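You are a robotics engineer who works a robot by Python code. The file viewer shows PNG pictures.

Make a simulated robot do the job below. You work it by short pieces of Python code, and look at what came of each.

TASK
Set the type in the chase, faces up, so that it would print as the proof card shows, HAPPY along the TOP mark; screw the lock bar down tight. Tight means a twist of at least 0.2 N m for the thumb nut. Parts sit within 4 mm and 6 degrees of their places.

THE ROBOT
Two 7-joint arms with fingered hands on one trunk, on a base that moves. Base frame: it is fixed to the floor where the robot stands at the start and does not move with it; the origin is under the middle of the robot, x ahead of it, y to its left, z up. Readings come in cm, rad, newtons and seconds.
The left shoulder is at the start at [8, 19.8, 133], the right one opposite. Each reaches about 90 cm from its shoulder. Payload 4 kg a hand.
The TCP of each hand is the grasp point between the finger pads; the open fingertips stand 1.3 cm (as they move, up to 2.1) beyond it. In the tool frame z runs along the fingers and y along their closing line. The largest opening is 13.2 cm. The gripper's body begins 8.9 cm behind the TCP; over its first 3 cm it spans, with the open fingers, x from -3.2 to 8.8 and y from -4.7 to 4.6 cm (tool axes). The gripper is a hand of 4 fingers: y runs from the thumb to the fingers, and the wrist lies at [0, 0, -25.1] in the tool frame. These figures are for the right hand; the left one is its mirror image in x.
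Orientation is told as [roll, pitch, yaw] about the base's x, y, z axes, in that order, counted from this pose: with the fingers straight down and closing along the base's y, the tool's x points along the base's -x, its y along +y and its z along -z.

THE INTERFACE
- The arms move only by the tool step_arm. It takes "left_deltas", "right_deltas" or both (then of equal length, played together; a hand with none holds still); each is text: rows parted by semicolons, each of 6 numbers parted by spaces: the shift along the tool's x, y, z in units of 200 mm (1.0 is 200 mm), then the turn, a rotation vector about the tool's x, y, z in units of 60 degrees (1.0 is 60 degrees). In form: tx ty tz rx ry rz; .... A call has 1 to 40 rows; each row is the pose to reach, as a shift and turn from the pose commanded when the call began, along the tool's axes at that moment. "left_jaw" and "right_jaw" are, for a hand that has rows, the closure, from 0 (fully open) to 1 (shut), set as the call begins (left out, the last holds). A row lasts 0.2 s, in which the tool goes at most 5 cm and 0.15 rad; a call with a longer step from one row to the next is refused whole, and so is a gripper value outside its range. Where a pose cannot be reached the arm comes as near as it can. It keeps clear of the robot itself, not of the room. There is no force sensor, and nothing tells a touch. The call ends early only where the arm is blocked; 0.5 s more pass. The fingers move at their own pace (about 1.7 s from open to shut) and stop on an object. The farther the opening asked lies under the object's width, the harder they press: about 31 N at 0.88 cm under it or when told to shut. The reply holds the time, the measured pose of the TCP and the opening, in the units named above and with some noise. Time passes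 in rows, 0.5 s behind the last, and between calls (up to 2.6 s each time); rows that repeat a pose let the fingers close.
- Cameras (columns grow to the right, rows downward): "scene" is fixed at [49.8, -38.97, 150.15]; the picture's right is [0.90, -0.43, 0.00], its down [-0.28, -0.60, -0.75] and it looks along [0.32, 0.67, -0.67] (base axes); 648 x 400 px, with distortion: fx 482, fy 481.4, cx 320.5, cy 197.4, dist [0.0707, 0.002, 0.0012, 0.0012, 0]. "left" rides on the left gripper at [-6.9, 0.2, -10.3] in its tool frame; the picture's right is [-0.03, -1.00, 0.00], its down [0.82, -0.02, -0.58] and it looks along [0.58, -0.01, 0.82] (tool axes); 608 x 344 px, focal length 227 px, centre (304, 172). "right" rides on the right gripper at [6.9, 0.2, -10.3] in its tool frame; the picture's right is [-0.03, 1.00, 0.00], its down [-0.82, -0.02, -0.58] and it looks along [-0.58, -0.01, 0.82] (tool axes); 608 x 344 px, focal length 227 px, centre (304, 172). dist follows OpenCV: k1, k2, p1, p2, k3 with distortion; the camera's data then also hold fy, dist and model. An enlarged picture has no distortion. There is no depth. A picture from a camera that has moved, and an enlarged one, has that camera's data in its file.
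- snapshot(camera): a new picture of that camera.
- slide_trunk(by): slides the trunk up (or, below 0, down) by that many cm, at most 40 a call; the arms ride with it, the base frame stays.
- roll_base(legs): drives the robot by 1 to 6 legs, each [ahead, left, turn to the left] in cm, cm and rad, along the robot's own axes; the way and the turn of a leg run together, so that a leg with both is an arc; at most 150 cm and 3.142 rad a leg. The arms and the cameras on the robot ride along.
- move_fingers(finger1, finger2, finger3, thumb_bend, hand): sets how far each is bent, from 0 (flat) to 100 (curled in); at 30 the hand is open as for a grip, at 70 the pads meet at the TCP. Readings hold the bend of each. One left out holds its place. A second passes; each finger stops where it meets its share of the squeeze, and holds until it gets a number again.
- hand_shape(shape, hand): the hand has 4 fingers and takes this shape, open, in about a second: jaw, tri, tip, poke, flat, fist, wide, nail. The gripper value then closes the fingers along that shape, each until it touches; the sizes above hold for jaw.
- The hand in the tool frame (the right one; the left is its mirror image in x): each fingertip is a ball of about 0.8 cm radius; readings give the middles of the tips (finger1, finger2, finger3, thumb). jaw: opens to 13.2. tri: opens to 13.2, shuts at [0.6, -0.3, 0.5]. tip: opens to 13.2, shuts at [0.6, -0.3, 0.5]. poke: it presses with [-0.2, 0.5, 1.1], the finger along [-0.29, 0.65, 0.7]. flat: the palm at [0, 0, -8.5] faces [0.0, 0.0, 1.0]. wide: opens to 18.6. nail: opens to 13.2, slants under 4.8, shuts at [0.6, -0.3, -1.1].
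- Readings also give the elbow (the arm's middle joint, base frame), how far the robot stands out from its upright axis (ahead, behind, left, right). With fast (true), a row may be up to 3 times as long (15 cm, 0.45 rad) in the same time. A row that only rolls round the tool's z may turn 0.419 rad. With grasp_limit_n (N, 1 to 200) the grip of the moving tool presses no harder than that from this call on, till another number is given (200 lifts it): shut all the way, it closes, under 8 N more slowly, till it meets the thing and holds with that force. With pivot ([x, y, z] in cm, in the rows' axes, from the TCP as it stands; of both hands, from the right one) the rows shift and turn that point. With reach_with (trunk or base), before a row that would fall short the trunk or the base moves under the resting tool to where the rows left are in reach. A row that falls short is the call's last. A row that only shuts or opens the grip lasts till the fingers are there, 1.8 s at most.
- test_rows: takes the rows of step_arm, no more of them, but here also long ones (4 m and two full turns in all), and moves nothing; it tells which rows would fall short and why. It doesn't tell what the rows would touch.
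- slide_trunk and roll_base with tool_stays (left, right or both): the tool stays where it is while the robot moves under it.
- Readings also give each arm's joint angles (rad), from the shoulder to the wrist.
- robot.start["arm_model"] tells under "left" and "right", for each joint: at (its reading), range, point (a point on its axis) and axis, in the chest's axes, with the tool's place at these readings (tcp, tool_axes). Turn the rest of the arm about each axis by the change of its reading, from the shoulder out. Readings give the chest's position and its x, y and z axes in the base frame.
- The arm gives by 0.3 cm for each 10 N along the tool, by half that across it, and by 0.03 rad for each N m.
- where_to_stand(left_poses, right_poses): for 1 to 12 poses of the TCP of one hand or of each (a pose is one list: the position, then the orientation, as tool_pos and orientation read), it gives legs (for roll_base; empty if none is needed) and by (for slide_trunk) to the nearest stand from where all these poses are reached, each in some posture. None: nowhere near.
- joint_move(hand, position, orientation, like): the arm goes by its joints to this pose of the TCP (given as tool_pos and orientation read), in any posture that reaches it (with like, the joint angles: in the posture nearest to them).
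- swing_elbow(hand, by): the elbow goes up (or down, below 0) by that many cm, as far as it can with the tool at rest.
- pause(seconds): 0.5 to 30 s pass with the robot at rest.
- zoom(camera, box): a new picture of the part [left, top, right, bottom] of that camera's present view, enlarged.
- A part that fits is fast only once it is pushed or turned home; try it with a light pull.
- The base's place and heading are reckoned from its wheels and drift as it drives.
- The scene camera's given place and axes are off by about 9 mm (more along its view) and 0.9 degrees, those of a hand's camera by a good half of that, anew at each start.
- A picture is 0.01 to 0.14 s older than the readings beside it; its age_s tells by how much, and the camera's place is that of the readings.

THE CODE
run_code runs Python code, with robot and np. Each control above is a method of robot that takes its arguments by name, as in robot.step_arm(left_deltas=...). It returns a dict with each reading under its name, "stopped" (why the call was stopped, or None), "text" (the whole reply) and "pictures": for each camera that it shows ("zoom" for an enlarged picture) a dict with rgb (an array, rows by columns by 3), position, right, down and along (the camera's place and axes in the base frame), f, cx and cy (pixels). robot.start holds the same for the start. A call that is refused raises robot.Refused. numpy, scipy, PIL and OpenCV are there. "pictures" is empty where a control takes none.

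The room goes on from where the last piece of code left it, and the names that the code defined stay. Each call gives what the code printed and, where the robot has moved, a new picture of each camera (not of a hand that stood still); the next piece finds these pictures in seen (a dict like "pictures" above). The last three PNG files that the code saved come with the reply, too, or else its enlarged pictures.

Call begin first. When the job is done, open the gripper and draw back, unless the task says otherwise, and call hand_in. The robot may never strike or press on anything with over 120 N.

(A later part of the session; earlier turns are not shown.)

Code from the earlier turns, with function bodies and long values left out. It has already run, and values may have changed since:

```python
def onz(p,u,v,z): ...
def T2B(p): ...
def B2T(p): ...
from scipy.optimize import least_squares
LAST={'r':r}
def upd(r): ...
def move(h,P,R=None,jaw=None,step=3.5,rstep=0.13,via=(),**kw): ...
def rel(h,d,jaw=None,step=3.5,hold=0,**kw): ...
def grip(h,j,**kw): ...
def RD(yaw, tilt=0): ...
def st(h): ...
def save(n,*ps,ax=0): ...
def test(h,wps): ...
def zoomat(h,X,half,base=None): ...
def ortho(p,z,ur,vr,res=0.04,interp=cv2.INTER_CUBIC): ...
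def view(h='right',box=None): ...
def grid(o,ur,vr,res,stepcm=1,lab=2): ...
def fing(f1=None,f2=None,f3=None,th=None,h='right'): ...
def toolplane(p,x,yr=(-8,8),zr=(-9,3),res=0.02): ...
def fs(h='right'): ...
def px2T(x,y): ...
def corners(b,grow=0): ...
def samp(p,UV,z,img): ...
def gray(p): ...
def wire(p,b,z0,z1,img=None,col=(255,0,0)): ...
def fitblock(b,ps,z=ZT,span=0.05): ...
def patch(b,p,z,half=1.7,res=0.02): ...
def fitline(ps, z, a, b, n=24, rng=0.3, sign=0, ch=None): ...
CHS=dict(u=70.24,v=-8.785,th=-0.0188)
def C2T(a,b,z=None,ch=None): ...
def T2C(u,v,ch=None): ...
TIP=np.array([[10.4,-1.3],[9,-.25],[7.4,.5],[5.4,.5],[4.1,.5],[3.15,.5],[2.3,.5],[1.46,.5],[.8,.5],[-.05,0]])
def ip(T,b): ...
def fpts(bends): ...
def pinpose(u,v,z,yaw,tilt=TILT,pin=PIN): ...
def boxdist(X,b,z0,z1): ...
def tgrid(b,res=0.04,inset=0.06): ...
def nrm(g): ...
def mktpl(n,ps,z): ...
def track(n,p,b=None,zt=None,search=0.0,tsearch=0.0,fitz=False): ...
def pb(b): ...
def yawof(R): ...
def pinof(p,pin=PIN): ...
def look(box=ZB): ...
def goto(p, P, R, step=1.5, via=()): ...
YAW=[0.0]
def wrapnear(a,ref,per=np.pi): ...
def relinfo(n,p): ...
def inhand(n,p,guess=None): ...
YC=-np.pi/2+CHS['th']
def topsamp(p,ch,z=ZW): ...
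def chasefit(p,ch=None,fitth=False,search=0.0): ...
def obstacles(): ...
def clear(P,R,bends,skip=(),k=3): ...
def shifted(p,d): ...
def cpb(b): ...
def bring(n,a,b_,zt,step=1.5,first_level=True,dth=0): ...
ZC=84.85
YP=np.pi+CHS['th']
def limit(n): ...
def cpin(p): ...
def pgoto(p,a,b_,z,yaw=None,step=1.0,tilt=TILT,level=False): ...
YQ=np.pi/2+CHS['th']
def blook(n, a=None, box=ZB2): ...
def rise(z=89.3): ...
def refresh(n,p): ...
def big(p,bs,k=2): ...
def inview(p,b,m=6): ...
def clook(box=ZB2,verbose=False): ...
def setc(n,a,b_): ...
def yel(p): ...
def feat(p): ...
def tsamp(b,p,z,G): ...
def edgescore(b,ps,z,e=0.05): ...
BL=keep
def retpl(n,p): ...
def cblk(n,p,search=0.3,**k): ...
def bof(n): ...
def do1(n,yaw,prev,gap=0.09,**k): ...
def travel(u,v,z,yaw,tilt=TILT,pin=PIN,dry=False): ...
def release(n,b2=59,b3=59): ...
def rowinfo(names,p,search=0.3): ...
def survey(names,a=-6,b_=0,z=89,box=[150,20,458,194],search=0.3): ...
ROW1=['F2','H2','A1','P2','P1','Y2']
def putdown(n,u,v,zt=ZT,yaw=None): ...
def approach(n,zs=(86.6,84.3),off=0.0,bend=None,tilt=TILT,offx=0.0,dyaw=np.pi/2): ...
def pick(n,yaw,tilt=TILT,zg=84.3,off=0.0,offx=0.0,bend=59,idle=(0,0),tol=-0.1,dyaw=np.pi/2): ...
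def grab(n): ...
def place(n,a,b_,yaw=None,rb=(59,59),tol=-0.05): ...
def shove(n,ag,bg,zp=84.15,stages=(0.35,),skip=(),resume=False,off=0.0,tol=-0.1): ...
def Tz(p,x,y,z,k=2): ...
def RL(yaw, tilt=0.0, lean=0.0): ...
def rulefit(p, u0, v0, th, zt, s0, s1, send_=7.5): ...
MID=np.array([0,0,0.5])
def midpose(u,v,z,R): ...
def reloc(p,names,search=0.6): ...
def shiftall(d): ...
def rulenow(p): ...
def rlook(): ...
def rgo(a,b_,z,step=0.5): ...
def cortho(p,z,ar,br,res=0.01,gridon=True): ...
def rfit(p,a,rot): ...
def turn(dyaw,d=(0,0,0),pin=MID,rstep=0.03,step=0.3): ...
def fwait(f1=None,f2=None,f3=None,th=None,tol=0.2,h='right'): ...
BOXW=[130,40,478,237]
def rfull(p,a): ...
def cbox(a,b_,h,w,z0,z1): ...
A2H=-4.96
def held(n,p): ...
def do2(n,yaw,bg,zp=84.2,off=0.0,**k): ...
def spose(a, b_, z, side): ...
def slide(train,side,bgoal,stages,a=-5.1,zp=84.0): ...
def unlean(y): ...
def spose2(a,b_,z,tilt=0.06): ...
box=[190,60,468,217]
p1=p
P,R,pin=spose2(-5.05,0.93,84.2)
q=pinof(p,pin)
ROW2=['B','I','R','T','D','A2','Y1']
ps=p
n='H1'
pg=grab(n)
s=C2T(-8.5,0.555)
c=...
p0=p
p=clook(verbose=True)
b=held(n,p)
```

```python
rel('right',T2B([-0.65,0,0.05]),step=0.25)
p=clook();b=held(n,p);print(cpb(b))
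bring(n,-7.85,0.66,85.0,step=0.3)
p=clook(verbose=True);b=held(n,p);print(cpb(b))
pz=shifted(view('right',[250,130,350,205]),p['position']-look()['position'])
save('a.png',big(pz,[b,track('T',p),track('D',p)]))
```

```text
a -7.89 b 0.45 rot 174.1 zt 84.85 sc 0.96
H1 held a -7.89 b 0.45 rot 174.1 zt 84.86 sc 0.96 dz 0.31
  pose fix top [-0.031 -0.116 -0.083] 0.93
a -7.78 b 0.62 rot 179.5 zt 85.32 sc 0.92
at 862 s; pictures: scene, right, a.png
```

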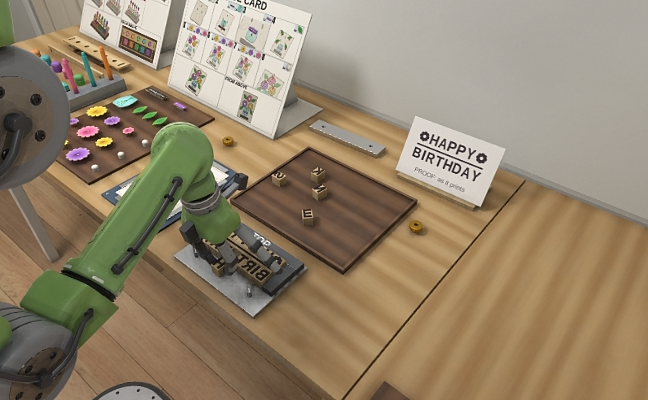

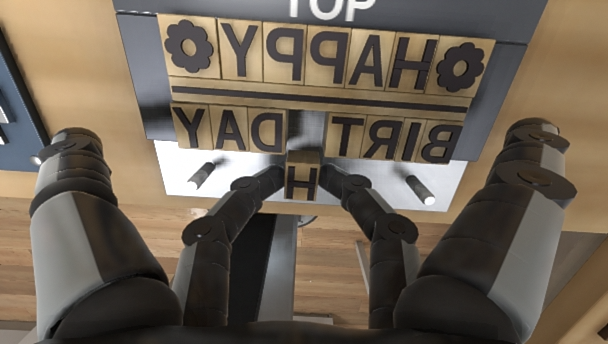

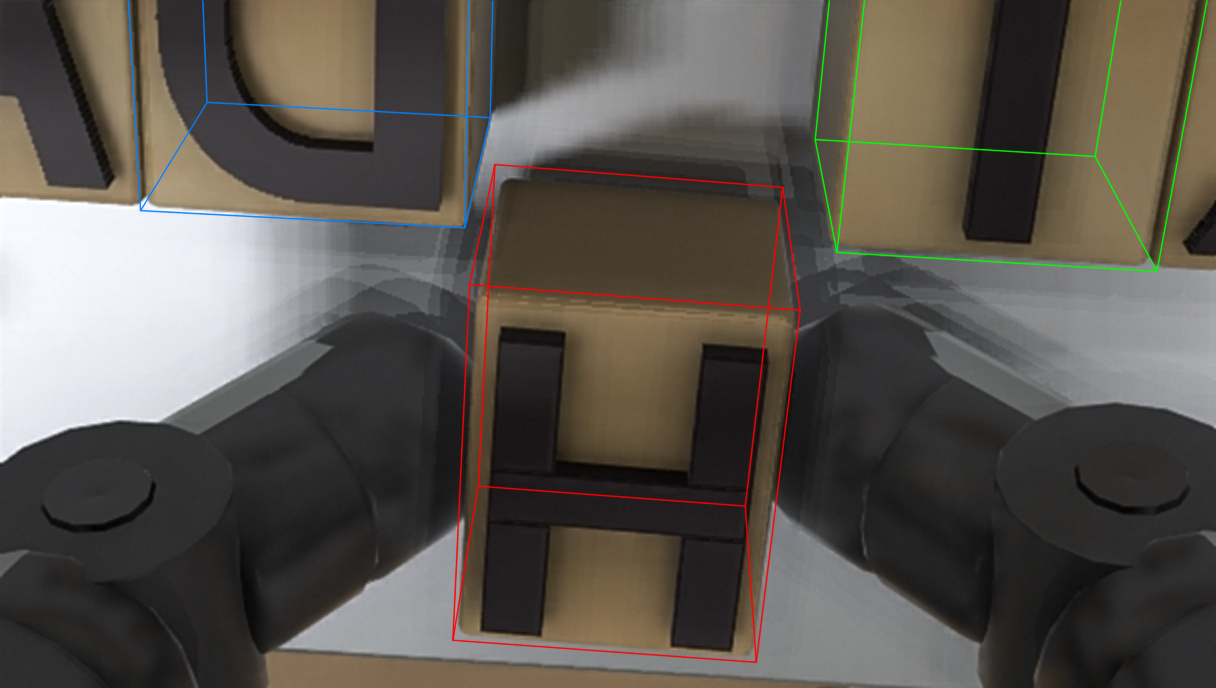

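```python
rel('right',T2B([0.75,-0.06,-0.05]),step=0.19)
p=clook(verbose=True);b=held(n,p);print(cpb(b));rowinfo(['T','D'],p)
pz=shifted(view('right',[250,130,350,205]),p['position']-look()['position'])
save('a.png',big(pz,[]))
```

```text
pose fix top [-0.081 -0.086 -0.149] 0.95
a -7.23 b 0.70 rot 179.0 zt 84.83 sc 0.96
  T a -5.00 b -1.57 rot 0.9 zt 84.85 sc 0.91
  D a -5.01 b 2.72 rot -0.1 zt 84.85 sc 0.91
at 863 s; pictures: scene, right, a.png
```

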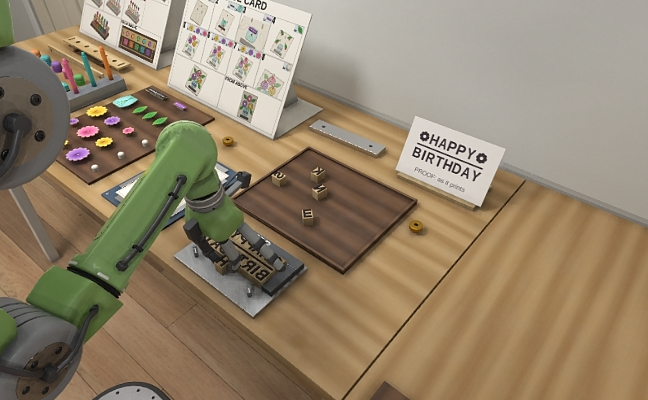

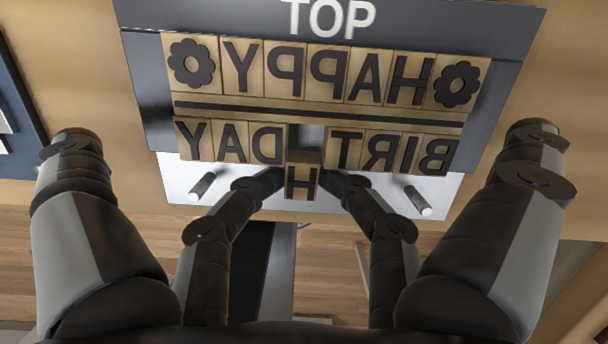

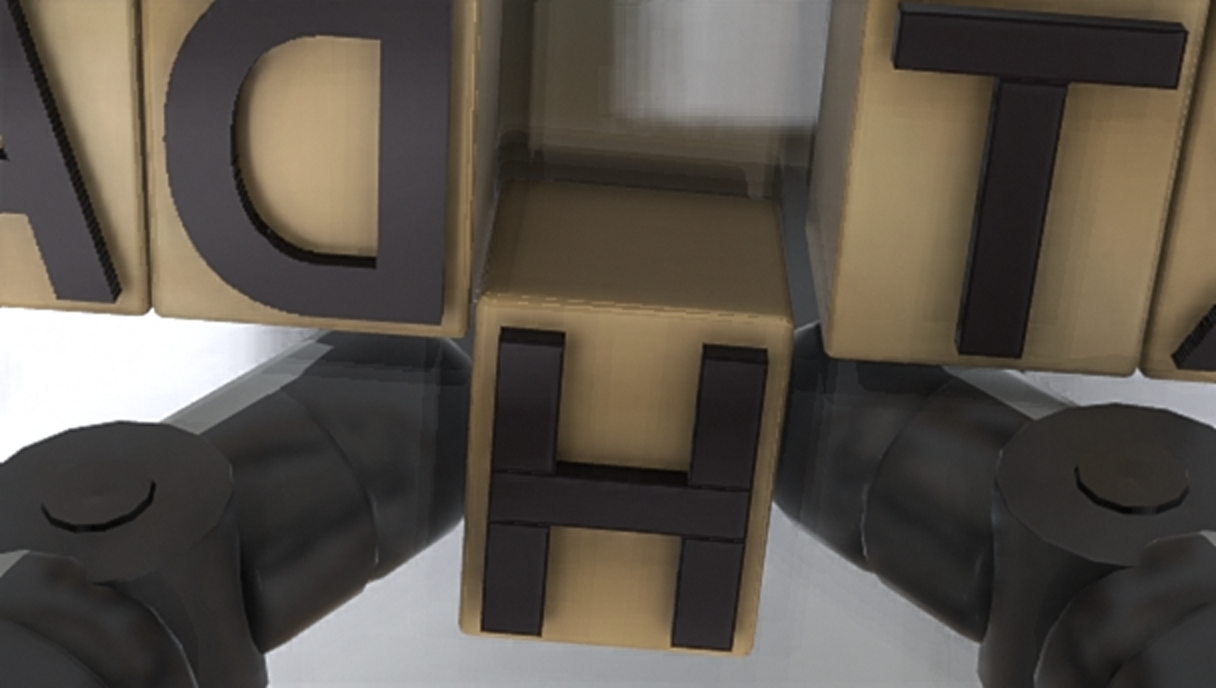

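```python
rel('right',T2B([0.3,-0.04,-0.15]),step=0.17)
p=clook();b=held(n,p);print(cpb(b));BL[n]=dict(b,zt=ZC)
release(n,61,61);rise(87.5)
p=clook();cblk(n,p);print(cpb(BL[n]))
p=shove(n,A2H,0.58,zp=84.1,stages=(0.3,0.8),skip=ROW2)
ROW2=['B','I','R','T','H1','D','A2','Y1'];REF=ROW1+ROW2
p=survey(ROW1+ROW2,a=-7,z=90,box=[150,30,458,204])
save('a.png',big(p,[]))
```

```text
a -7.04 b 0.63 rot 179.4 zt 84.74 sc 0.96
a -7.29 b 0.73 rot 170.1 zt 84.85 sc 0.97
   H1 a -7.15 b 0.72 rot 170.2 zt 84.85 sc 0.98 pusher [-9.619  0.796 84.092]
   H1 a -6.84 b 0.72 rot 174.8 zt 84.85 sc 0.98 pusher [-8.941  0.597 84.1  ]
   H1 a -5.98 b 0.60 rot -179.7 zt 84.85 sc 0.99 pusher [-8.026  0.559 83.997]
   H1 a -5.20 b 0.58 rot -179.5 zt 84.85 sc 0.99 pusher [-7.303  0.488 84.031] gap 0.83
   H1 a -4.95 b 0.56 rot -179.7 zt 84.85 sc 0.98 pusher [-7.031  0.522 83.933] gap 0.81
H1 home a -4.98 b 0.56 rot -179.6 zt 84.85 sc 0.98
  pose fix top [-0.08  -0.025  0.1  ] 0.97
  F2 a -1.26 b -6.41 rot 0.1 zt 84.85 sc 0.99
  H2 a -1.25 b -4.14 rot -0.1 zt 84.85 sc 0.94
  A1 a -1.26 b -2.12 rot -0.0 zt 84.85 sc 0.97
  P2 a -1.24 b -0.15 rot 0.4 zt 84.85 sc 0.97
  P1 a -1.28 b 1.86 rot 0.5 zt 84.85 sc 0.96
  Y2 a -1.25 b 3.89 rot -0.0 zt 84.85 sc 0.97
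  F1 a -1.26 b 6.27 rot 0.0 zt 84.85 sc 0.97
  B a -5.17 b -6.74 rot -0.1 zt 84.85 sc 0.93
  I a -5.14 b -5.13 rot -179.9 zt 84.85 sc 0.95
  R a -5.17 b -3.58 rot -0.4 zt 84.85 sc 0.97
  T a -5.03 b -1.56 rot -0.6 zt 84.85 sc 0.96
  H1 a -4.98 b 0.56 rot -179.4 zt 84.85 sc 0.98
  D a -5.00 b 2.66 rot -0.2 zt 84.85 sc 0.94
  A2 a -5.10 b 4.67 rot 0.4 zt 84.85 sc 0.99
  Y1 a -5.12 b 6.68 rot 0.7 zt 84.85 sc 0.96
at 878 s; pictures: scene, right, a.png
```

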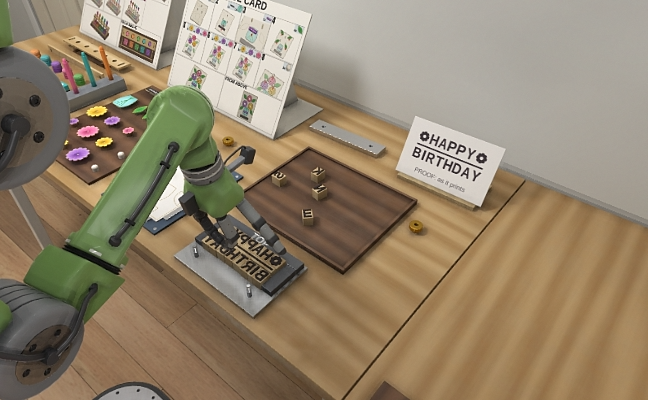

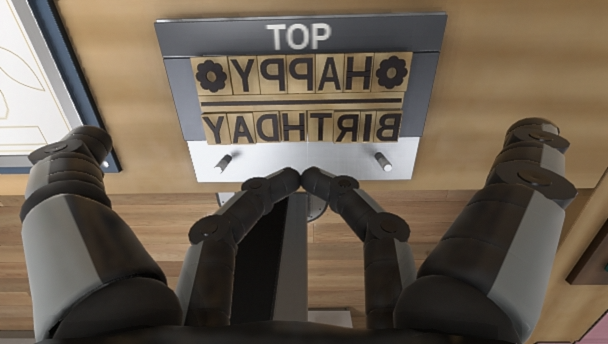

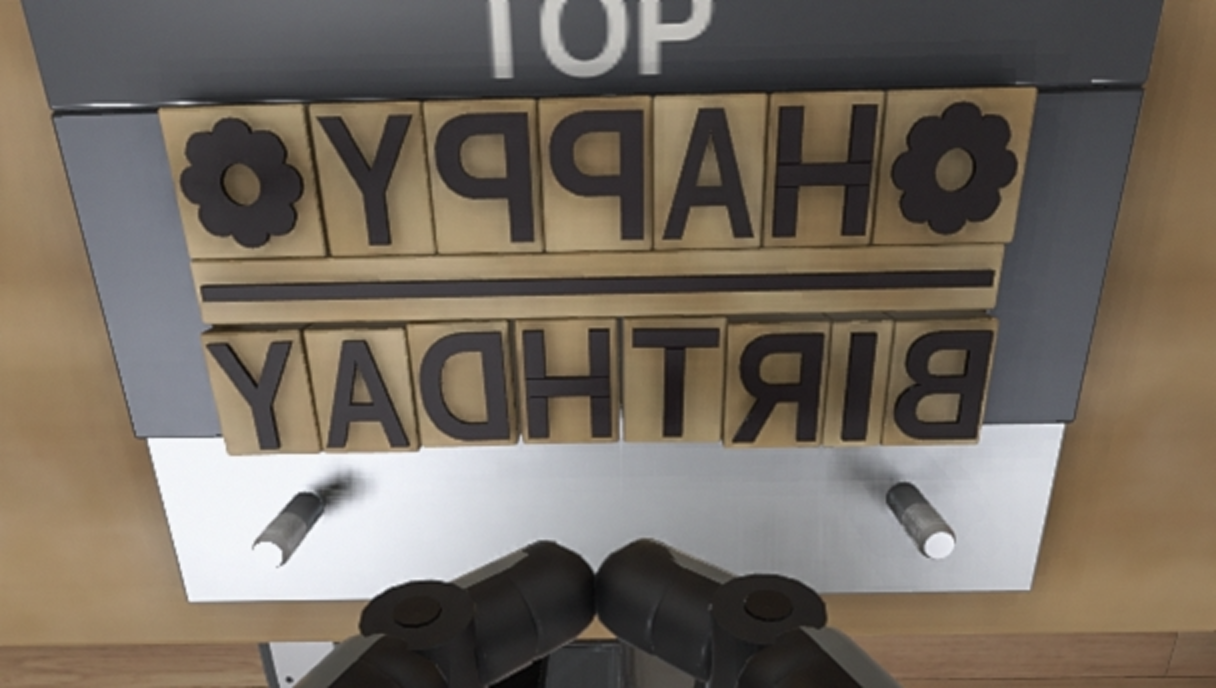

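```python
upd(robot.pause(seconds=0.5)); st('right'); fs()
for bend,tilt,z in[(40,0.06,84.25),(40,0.1,84.25),(41,0.06,84.3),(53,0.17,84.1)]:
    print(bend,tilt,ip(TIP,bend),[clear(*pinpose(*C2T(a,-0.04),z,YP,tilt),(0,bend,bend,0),ROW2) for a in(-7.45,-7.05)])
```

```text
right T [65.101 -8.733 90.78 ] rpy [ 0.002  0.17  -3.158] w 18.67 q [-0.223, -1.056, 1.356, 1.71, 2.232, 2.339, -2.217]
878.1 [0.0, 70.0, 70.0, 0.0] 18.67 [[1.8, 10.37, -1.32], [-1.81, 0.64, 0.54], [-1.81, -0.68, 0.47], [1.84, -9.79, -1.11]]
40 0.06 [5.733 0.5  ] [[('studL', 0.02), ('studR', 0.03), ('floor', 0.67)], [('studL', 0.34), ('studR', 0.35), ('floor', 0.67)]]
40 0.1 [5.733 0.5  ] [[('studL', -0.02), ('studR', -0.01), ('floor', 0.67)], [('studL', 0.28), ('studR', 0.3), ('floor', 0.67)]]
41 0.06 [5.567 0.5  ] [[('studL', 0.11), ('studR', 0.12), ('floor', 0.72)], [('studL', 0.4), ('studR', 0.42), ('floor', 0.72)]]
53 0.17 [3.625 0.5  ] [[('floor', 0.52), ('studL', 1.02), ('studR', 1.03)], [('floor', 0.52), ('studL', 1.15), ('studR', 1.16)]]
at 878 s; pictures: scene
```

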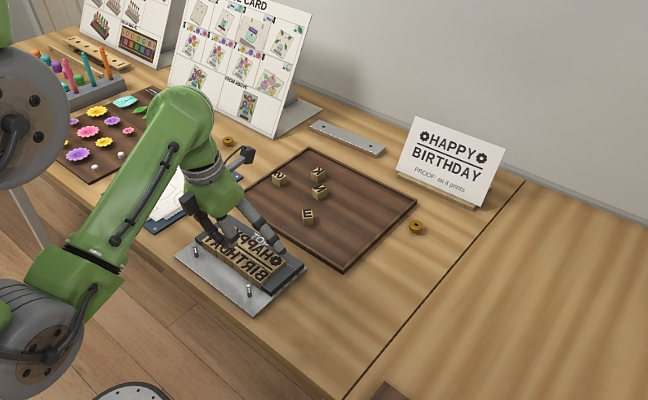

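```python
REF=ROW1+['T','H1','D']
def press(bend,tilt,z,a0,a1,b_=-0.04):
    rise(88.5);limit(200);fwait(0,bend,bend,0)
    travel(*C2T(a0,b_),88.5,YP,tilt)
    for zz in(86.3,85.2,z):
        p=clook(BOXW);pgoto(p,a0,b_,zz,YP,step=0.7,tilt=tilt,level=True)
    p=clook(BOXW);print('down',cpin(p))
    pgoto(p,a1,b_,z,YP,step=0.15,tilt=tilt)
    p=clook(BOXW);print('pressed',cpin(p));rowinfo(ROW2,p)
    rel('right',T2B([-0.25,0,0]));rise(88.5);return p
pa=press(53,0.17,84.1,-7.6,-7.0)
pb_=press(40.5,0.06,84.25,-7.33,-7.0)
fwait(0,71,71,0)
p=survey(ROW1+ROW2,a=-7,z=90,box=[150,30,458,204])
save('a.png',pa,pb_);save('b.png',big(p,[]))
```

```text
down [-7.639 -0.078 84.1  ]
pressed [-7.05   0.039 83.963]
  B a -5.15 b -6.70 rot -1.3 zt 84.85 sc 0.92
  I a -5.11 b -5.08 rot -179.9 zt 84.85 sc 0.95
  R a -4.99 b -3.53 rot -0.4 zt 84.85 sc 0.93
  T a -4.99 b -1.55 rot -0.9 zt 84.85 sc 0.94
  H1 a -4.94 b 0.56 rot -179.6 zt 84.85 sc 0.97
  D a -4.93 b 2.65 rot -4.9 zt 84.85 sc 0.89
  A2 a -4.97 b 4.65 rot 1.7 zt 84.85 sc 0.87
  Y1 a -5.08 b 6.62 rot 1.0 zt 84.85 sc 0.91
down [-7.314 -0.056 84.176]
pressed [-7.106 -0.029 84.184]
  B a -5.06 b -6.71 rot -2.4 zt 84.85 sc 0.87
  I a -5.01 b -5.10 rot -179.8 zt 84.85 sc 0.93
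  R a -4.98 b -3.56 rot -0.1 zt 84.85 sc 0.90
  T a -5.00 b -1.56 rot -0.8 zt 84.85 sc 0.92
  H1 a -4.95 b 0.55 rot -179.6 zt 84.85 sc 0.94
  D a -4.94 b 2.66 rot -4.7 zt 84.85 sc 0.83
  A2 a -4.98 b 4.67 rot 2.3 zt 84.85 sc 0.88
  Y1 a -5.04 b 6.63 rot 1.5 zt 84.85 sc 0.88
  pose fix top [0.096 0.095 0.136] 0.97
  F2 a -1.27 b -6.40 rot -0.0 zt 84.85 sc 0.99
  H2 a -1.26 b -4.13 rot -0.3 zt 84.85 sc 0.94
  A1 a -1.27 b -2.12 rot 0.1 zt 84.85 sc 0.97
  P2 a -1.25 b -0.14 rot 0.4 zt 84.85 sc 0.98
  P1 a -1.28 b 1.86 rot 0.5 zt 84.85 sc 0.96
  Y2 a -1.25 b 3.90 rot -0.3 zt 84.85 sc 0.97
  F1 a -1.25 b 6.27 rot -0.0 zt 84.85 sc 0.97
  B a -5.01 b -6.71 rot -0.7 zt 84.85 sc 0.91
  I a -4.97 b -5.09 rot -179.9 zt 84.85 sc 0.96
  R a -5.01 b -3.55 rot -0.5 zt 84.85 sc 0.97
  T a -5.02 b -1.54 rot -0.2 zt 84.85 sc 0.96
  H1 a -4.97 b 0.56 rot -179.7 zt 84.85 sc 0.97
  D a -4.96 b 2.67 rot -2.0 zt 84.85 sc 0.94
  A2 a -4.96 b 4.67 rot 0.5 zt 84.85 sc 0.99
  Y1 a -4.98 b 6.68 rot 0.8 zt 84.85 sc 0.96
at 897 s; pictures: scene, a.png, b.png
```

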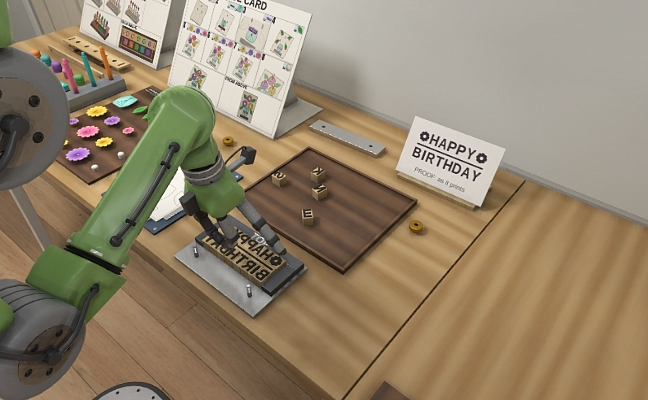

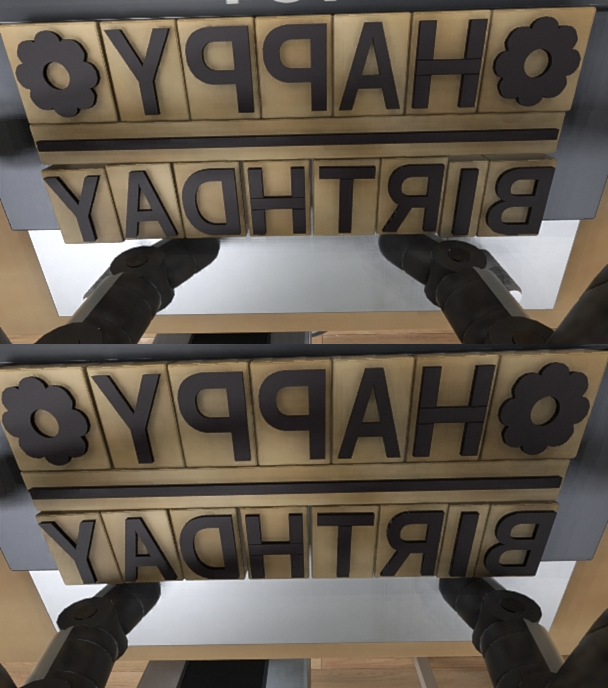

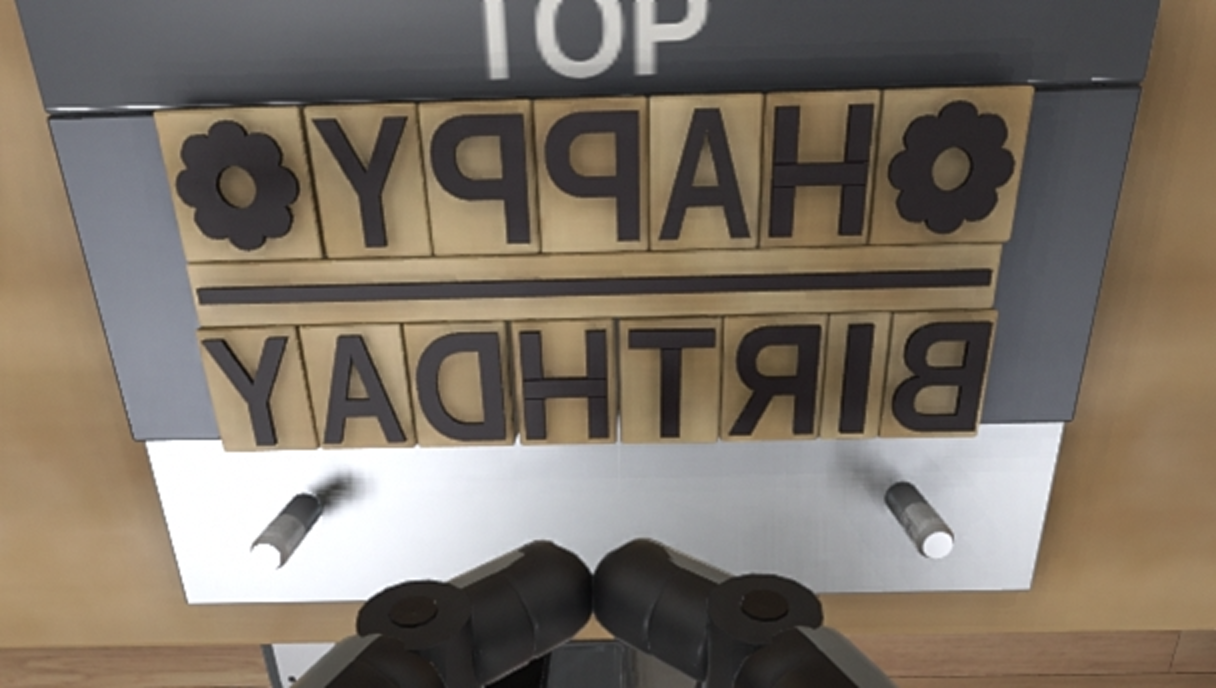

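```python
def circfit(p,c0,z,r0,img=None,rng=0.25,sign=0,arc=None,n=48):
    # circle on the plane z (table coords) by the strongest radial edge
    from scipy.ndimage import gaussian_filter1d as gf
    img=gray(p) if img is None else img;c=np.array(c0,float);r=r0
    for it in range(3):
        an=np.linspace(0,2*np.pi,n,endpoint=False) if arc is None else np.linspace(*arc,n);rs=np.arange(max(0.03,r-rng),r+rng,0.005);D=np.c_[np.cos(an),np.sin(an)]
        g,ok=samp(p,(c+D[:,None,:]*rs[None,:,None]).reshape(-1,2),z,img);g=gf(g.reshape(n,-1),4,axis=1,order=1);g=np.abs(g) if sign==0 else g*sign;ok=ok.reshape(n,-1).all(1)
        E=(c+D*rs[g.argmax(1)][:,None])[ok]
        s=least_squares(lambda x:np.linalg.norm(E-x[:2],axis=1)-x[2],[*c,r],loss='cauchy',f_scale=0.015);c,r=s.x[:2],s.x[2];rng=max(0.08,rng*0.6)
    return c,r,float(np.mean(np.abs(s.fun)<0.03))
fwait(0,0,0,0)
SV=[]
for (a,b_,yaw) in[(-8,0,YP),(-8.4,1,YQ),(-8.4,-1,YC),(-9,0,CHS['th'])]:
    travel(*C2T(a,b_),91,yaw,0.1 if yaw!=YP else 0.17);p=clook([100,0,508,231],True);SV.append(p)
save('a.png',*[np.hstack([cortho(p,85.35,(-9.5,-7.3),(5.9,8.1)),cortho(p,85.35,(-9.5,-7.3),(-8.2,-6))]) for p in SV])
```

```text
pose fix top [ 0.081 -0.022 -0.034] 0.97
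  pose fix top [0.134 0.008 0.057] 0.9
  pose fix top [ 0.11  -0.041  0.144] 0.89
  pose fix ref3 [-0.155 -0.094  0.324] 0.79
at 911 s; pictures: scene, right, a.png
```

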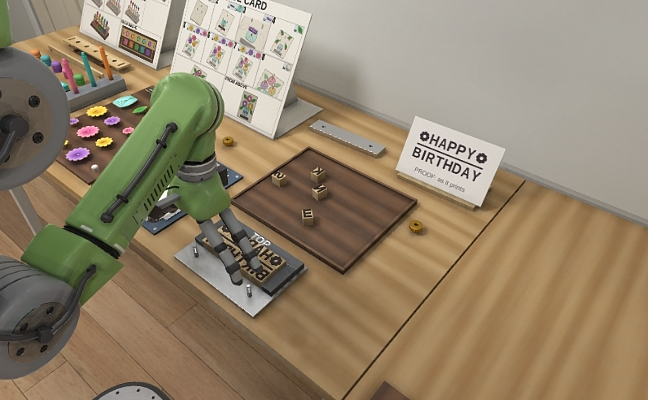

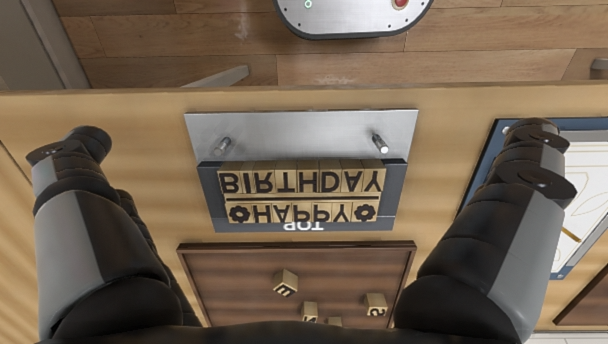

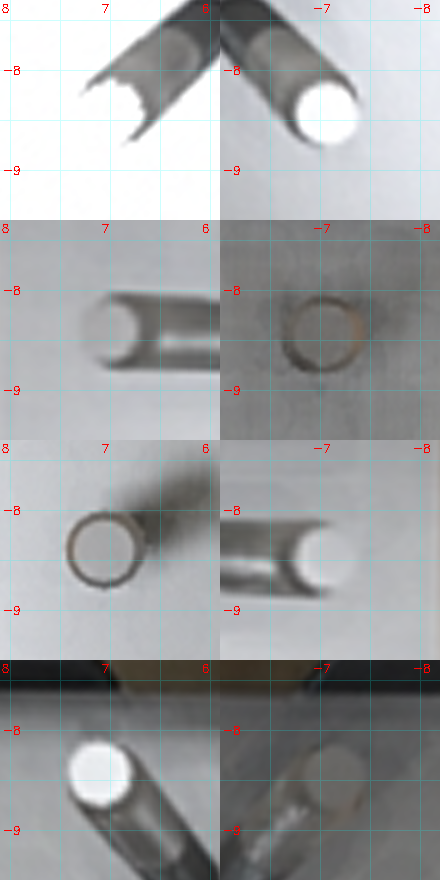

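```python
STUD=[np.array([-8.41,7.0]),np.array([-8.45,-7.04])]
upd(robot.hand_shape(shape='jaw',hand='right'));grip('right',0.55)
travel(80,-5,94,np.pi/2,0.0,pin=MID)
r=upd(robot.roll_base(legs=[[15,4,0]]));r=upd(robot.pause(seconds=1.5));print(r['stopped'],r['robot x, y, heading'],B2T(r['chest position']));st('right');st('left')
if r['chest position'][2]>130:upd(robot.slide_trunk(by=129.5-r['chest position'][2]))
BAR=dict(u=110.2,v=-0.15,th=0.026)
Rb=RD(np.pi/2+BAR['th'],0)
print(test('right',[midpose(110.2,-0.75,91,Rb),midpose(110.2,-0.75,83,Rb)]))
move('right',*midpose(110.2,-1.5,91,Rb));st('right');YAW[0]=np.pi/2
pb1=view('right');pb2=view('right',[228,0,380,86]);pb3=view('right',[228,150,380,236])
save('a.png',pb1,pb2,pb3)
```

```text
None [36.88, 28.62, 0.435] [ 45.875   9.807 129.22 ]
right T [95.096 -1.505 94.79 ] rpy [0.    0.    1.563] w 5.86 q [-0.204, -0.279, 1.597, 0.621, 2.14, 2.522, -0.798]
left T [47.585 66.844 92.28 ] rpy [ 0.    -0.002  0.003] w 2.69 q [1.745, -0.489, 1.51, 0.965, 1.087, -2.625, 0.92]
every row is in reach
right T [110.277  -1.649  91.68 ] rpy [0.005 0.002 1.593] w 5.87 q [-0.152, 0.597, 0.771, 0.37, 2.384, 2.166, -0.634]
at 923 s; pictures: scene, right, left, a.png
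```

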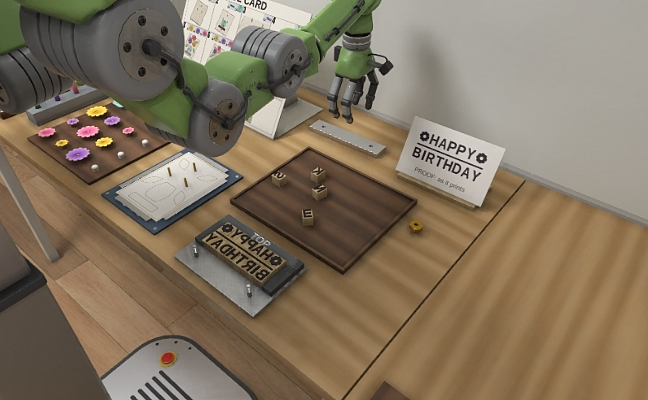

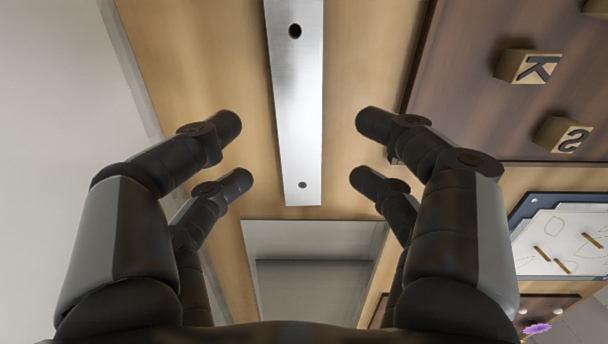

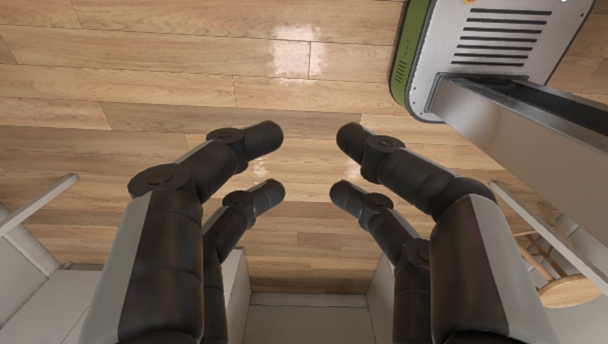

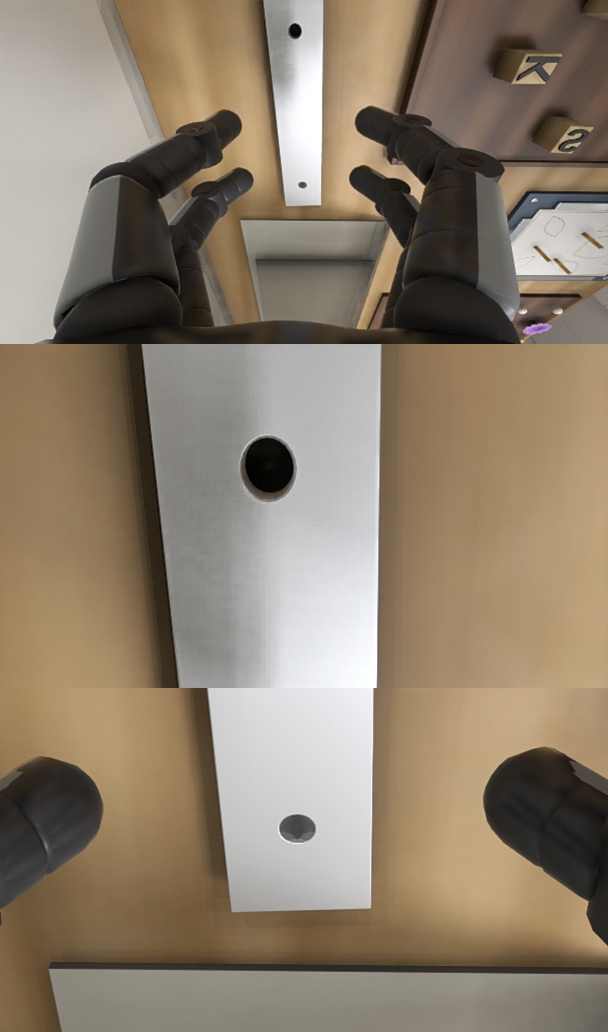

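```python
ZB_=83.37
h1=circfit(pb2,B2T(onz(pb2,268,124,ZB_))[:2],ZB_,0.48,rng=0.12);h2=circfit(pb3,B2T(onz(pb3,297,141,ZB_))[:2],ZB_,0.48,rng=0.12)
print(h1,h2,np.linalg.norm(h1[0]-h2[0]))
for p,hh in[(pb2,h1),(pb3,h2)]:
    u,v=hh[0]
    print(fitline([p],ZB_,(u+2,v-1),(u+2,v+1),rng=0.2),fitline([p],ZB_,(u-2,v-1),(u-2,v+1),rng=0.2))
def tortho(p,z,c,half,res=0.008):return grid(ortho(p,z,(c[0]-half,c[0]+half),(c[1]-half,c[1]+half),res),(c[0]-half,c[0]+half),(c[1]-half,c[1]+half),res,0.5,1)[:int(2*half/res),:int(2*half/res)]
save('a.png',np.hstack([tortho(pb2,ZB_,h1[0],2.4),tortho(pb3,ZB_,h2[0],2.4)]))
save('b.png',view('scene',[345,125,400,165]),view('scene',[395,212,440,240]))
```

```text
(array([110.588,  -7.191]), np.float64(0.4801196963682549), 0.9583333333333334) (array([110.175,   6.714]), np.float64(0.4835574819211806), 1.0) 13.91073682357724
[[112.607  -8.191 112.549  -6.191  13.684]] [[108.647  -8.191 108.593  -6.191  13.713]]
[[112.194   5.714 112.135   7.714  14.443]] [[108.227   5.714 108.173   7.714  13.457]]
at 923 s; pictures: a.png, b.png
```

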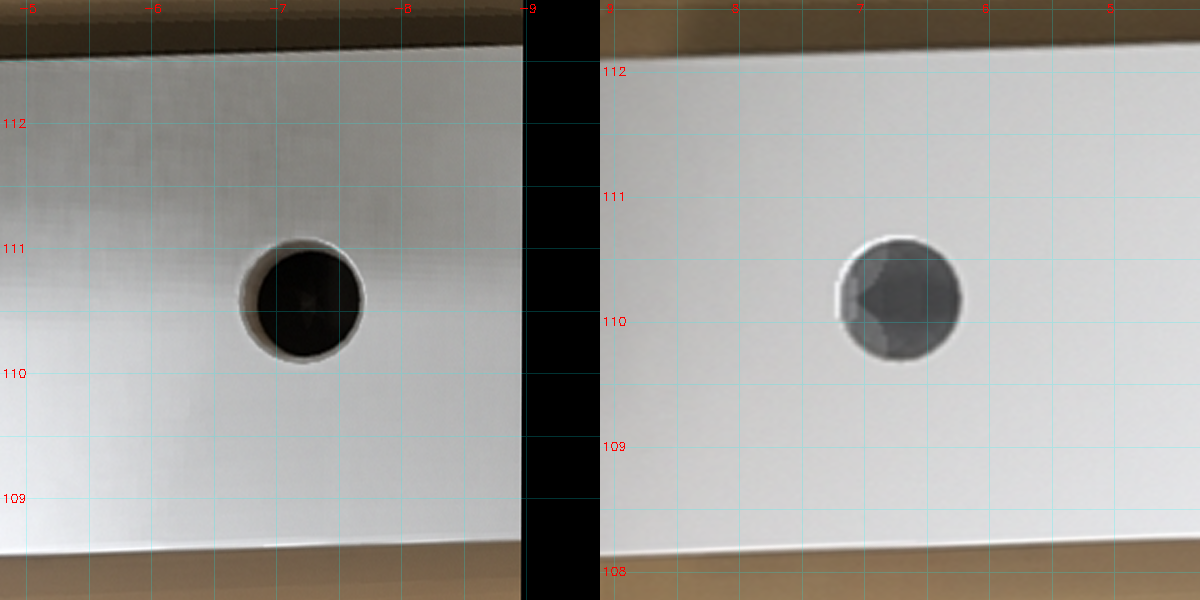

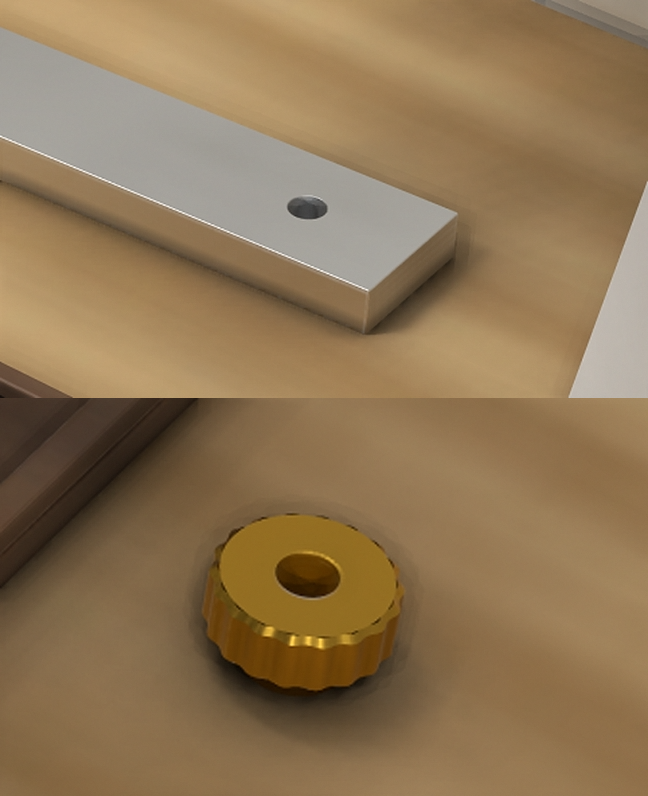

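```python
HD=14.02
def barfit(c1,c2,z):
    w=look();w=dict(w,f=226.9,cx=304.,cy=172.)
    pa=zoomat('right',T2B([*c1,z]),76,base=w);pb_=zoomat('right',T2B([*c2,z]),51,base=w)
    cam=B2T(pa['position'])
    for it in range(2):
        c1,r1,q1=circfit(pa,c1,z,0.485,rng=0.3 if it==0 else 0.1,sign=1);c2,r2,q2=circfit(pb_,c2,z,0.485,rng=0.3 if it==0 else 0.1,sign=1)
        k=HD/np.linalg.norm(c1-c2);z=cam[2]-(cam[2]-z)*k;c1=cam[:2]+(c1-cam[:2])*k;c2=cam[:2]+(c2-cam[:2])*k
    d=c2-c1
    return dict(c1=c1,c2=c2,z=z,th=np.arctan2(-d[0],d[1]),q=(round(r1,2),round(q1,2),round(r2,2),round(q2,2)),pa=pa,pb=pb_)
def binfo(B):
    m=pinof(B['pa'],MID);c=(B['c1']+B['c2'])/2
    print('bar',c,'z %.2f th %.2f'%(B['z'],np.degrees(B['th'])),B['q'],'tips-bar',m-np.r_[c,B['z']],'yaw err %.2f'%np.degrees(yawof(B['pa']['R'])-np.pi/2-B['th']))
B=barfit(h1[0],h2[0],83.3);binfo(B)
grip('right',0.6)
for dz in(3.0,0.6,-0.15):
    c=(B['c1']+B['c2'])/2;Rb=RD(np.pi/2+B['th'],0);P,R=midpose(c[0]+0.02,c[1]-0.75,B['z']+dz,Rb)
    goto(B['pa'],P,R,step=1.0 if dz>0 else 0.3);B=barfit(B['c1'],B['c2'],B['z']);binfo(B);fs()
save('a.png',B['pa'],B['pb']);save('b.png',view('scene',[310,100,390,160]))
```

```text
bar [110.384  -0.174] z 83.22 th 1.70 (np.float64(0.48), 0.96, np.float64(0.49), 1.0) tips-bar [-0.166 -1.552  8.008] yaw err -0.39
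bar [110.444   0.075] z 83.17 th 1.73 (np.float64(0.47), 0.9, np.float64(0.49), 1.0) tips-bar [-0.052 -0.584  2.794] yaw err 0.04
925.2 [54.0, 54.0, 54.0, 54.0] 5.15 [[1.82, 3.35, 0.55], [-1.83, 3.37, 0.54], [-1.82, -3.36, 0.51], [1.81, -3.36, 0.55]]
bar [110.439  -0.163] z 83.15 th 1.67 (np.float64(0.47), 0.92, np.float64(0.52), 0.5) tips-bar [-0.022 -0.745  0.517] yaw err 0.05
926.5 [54.0, 54.0, 54.0, 54.0] 5.15 [[1.82, 3.35, 0.55], [-1.83, 3.37, 0.54], [-1.82, -3.36, 0.51], [1.81, -3.36, 0.55]]
bar [110.496  -0.077] z 83.18 th 1.64 (np.float64(0.47), 0.92, np.float64(0.48), 1.0) tips-bar [ 0.013 -0.804 -0.059] yaw err 0.03
927.5 [54.0, 54.0, 54.0, 54.0] 5.15 [[1.82, 3.35, 0.55], [-1.83, 3.37, 0.54], [-1.82, -3.36, 0.51], [1.81, -3.36, 0.55]]
at 928 s; pictures: scene, right, a.png, b.png
```

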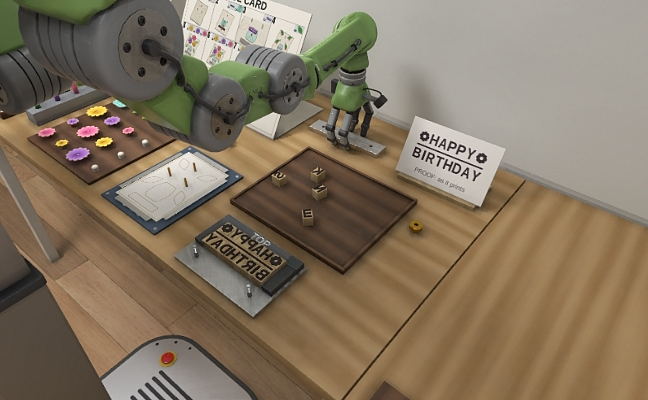

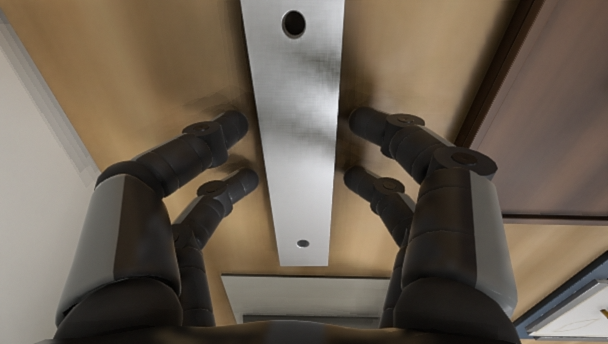

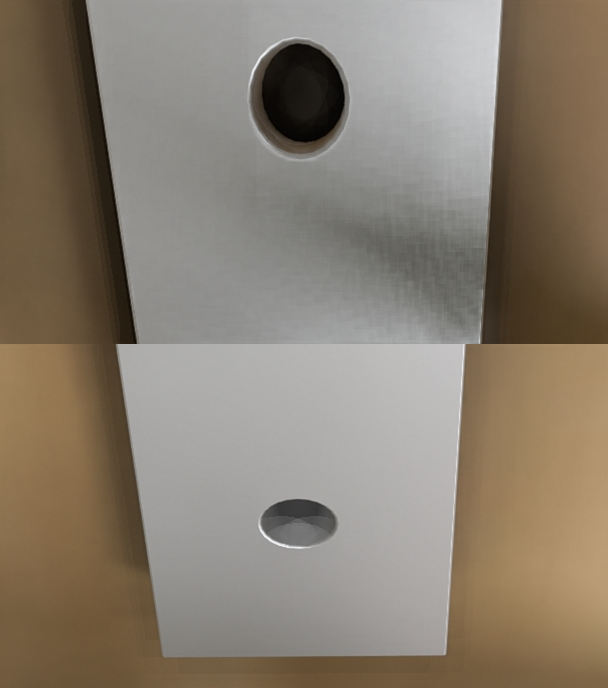

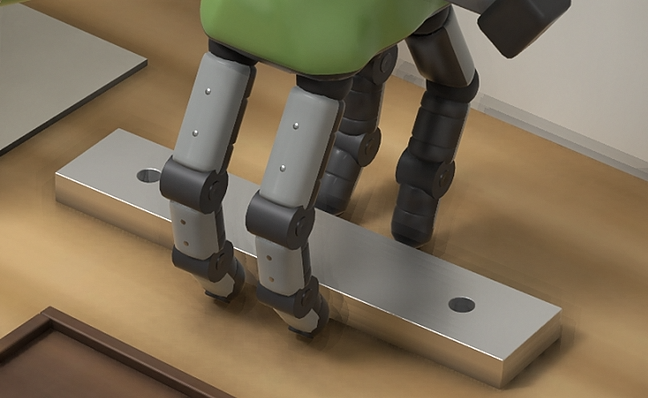

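```python
for i in range(3):
    rel('right',[0,0,-0.15]);B=barfit(B['c1'],B['c2'],B['z']);binfo(B);fs()
    ft=np.array(LAST['r']['right_fingertips'])
    if ft[:,2].mean()<0.42:break
save('b.png',view('scene',[320,120,370,160]))
```

```text
bar [110.533  -0.096] z 83.12 th 1.70 (np.float64(0.47), 0.94, np.float64(0.49), 1.0) tips-bar [ 0.056 -0.789 -0.152] yaw err 0.04
928.1 [54.0, 54.0, 54.0, 54.0] 5.16 [[1.82, 3.35, 0.55], [-1.83, 3.37, 0.54], [-1.82, -3.36, 0.51], [1.81, -3.36, 0.55]]
bar [110.535  -0.094] z 83.12 th 1.69 (np.float64(0.47), 0.94, np.float64(0.48), 1.0) tips-bar [ 0.085 -0.784 -0.162] yaw err 0.06
928.8 [54.0, 54.0, 54.0, 54.0] 5.24 [[1.82, 3.35, 0.55], [-1.83, 3.37, 0.54], [-1.82, -3.36, 0.51], [1.81, -3.36, 0.55]]
bar [110.541  -0.09 ] z 83.11 th 1.69 (np.float64(0.47), 0.94, np.float64(0.48), 1.0) tips-bar [ 0.09  -0.783 -0.173] yaw err 0.09
929.3 [54.0, 54.0, 54.0, 54.0] 5.22 [[1.8, 3.53, 0.5], [-1.83, 3.47, 0.48], [-1.82, -3.36, 0.51], [1.81, -3.36, 0.55]]
at 929 s; pictures: scene, b.png
```

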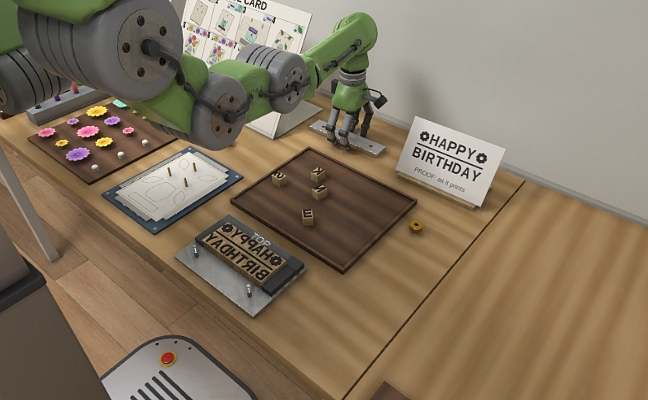

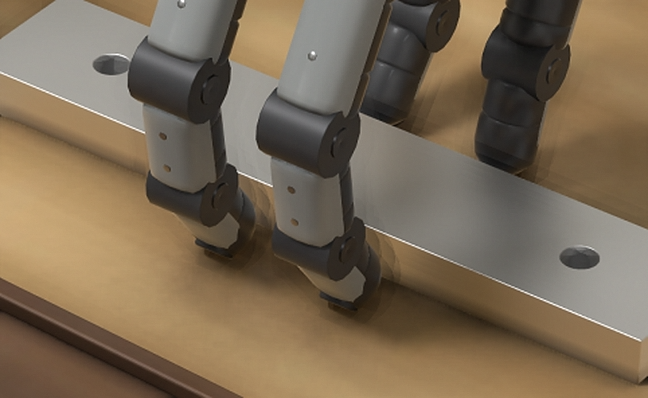

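```python
rel('right',[0,0,0.25])
grip('right',1.0,grasp_limit_n=26);upd(robot.pause(seconds=0.8));fs()
B=barfit(B['c1'],B['c2'],B['z']);binfo(B);s0=view('scene',[320,120,390,165])
rel('right',[0,0,0.7],step=0.2);upd(robot.pause(seconds=0.8));fs()
B=barfit(B['c1'],B['c2'],B['z']+0.6);binfo(B)
save('a.png',B['pa'],B['pb']);save('b.png',s0,view('scene',[320,120,390,165]))
```

```text
933.0 [60.0, 60.0, 61.0, 60.0] 3.51 [[1.77, 2.6, 0.39], [-1.81, 2.52, 0.56], [-1.79, -2.36, 0.41], [1.77, -2.37, 0.45]]
bar [110.519  -0.29 ] z 83.26 th 3.80 (np.float64(0.43), 0.4, np.float64(0.48), 1.0) tips-bar [-0.155 -0.726 -0.292] yaw err -2.07
934.9 [60.0, 60.0, 61.0, 60.0] 3.51 [[1.77, 2.6, 0.39], [-1.81, 2.52, 0.56], [-1.79, -2.36, 0.41], [1.77, -2.37, 0.45]]
bar [110.47   -0.601] z 84.01 th 3.98 (np.float64(0.55), 0.48, np.float64(0.5), 0.5) tips-bar [-0.014 -0.096 -0.429] yaw err -2.22
at 935 s; pictures: scene, right, a.png, b.png
```

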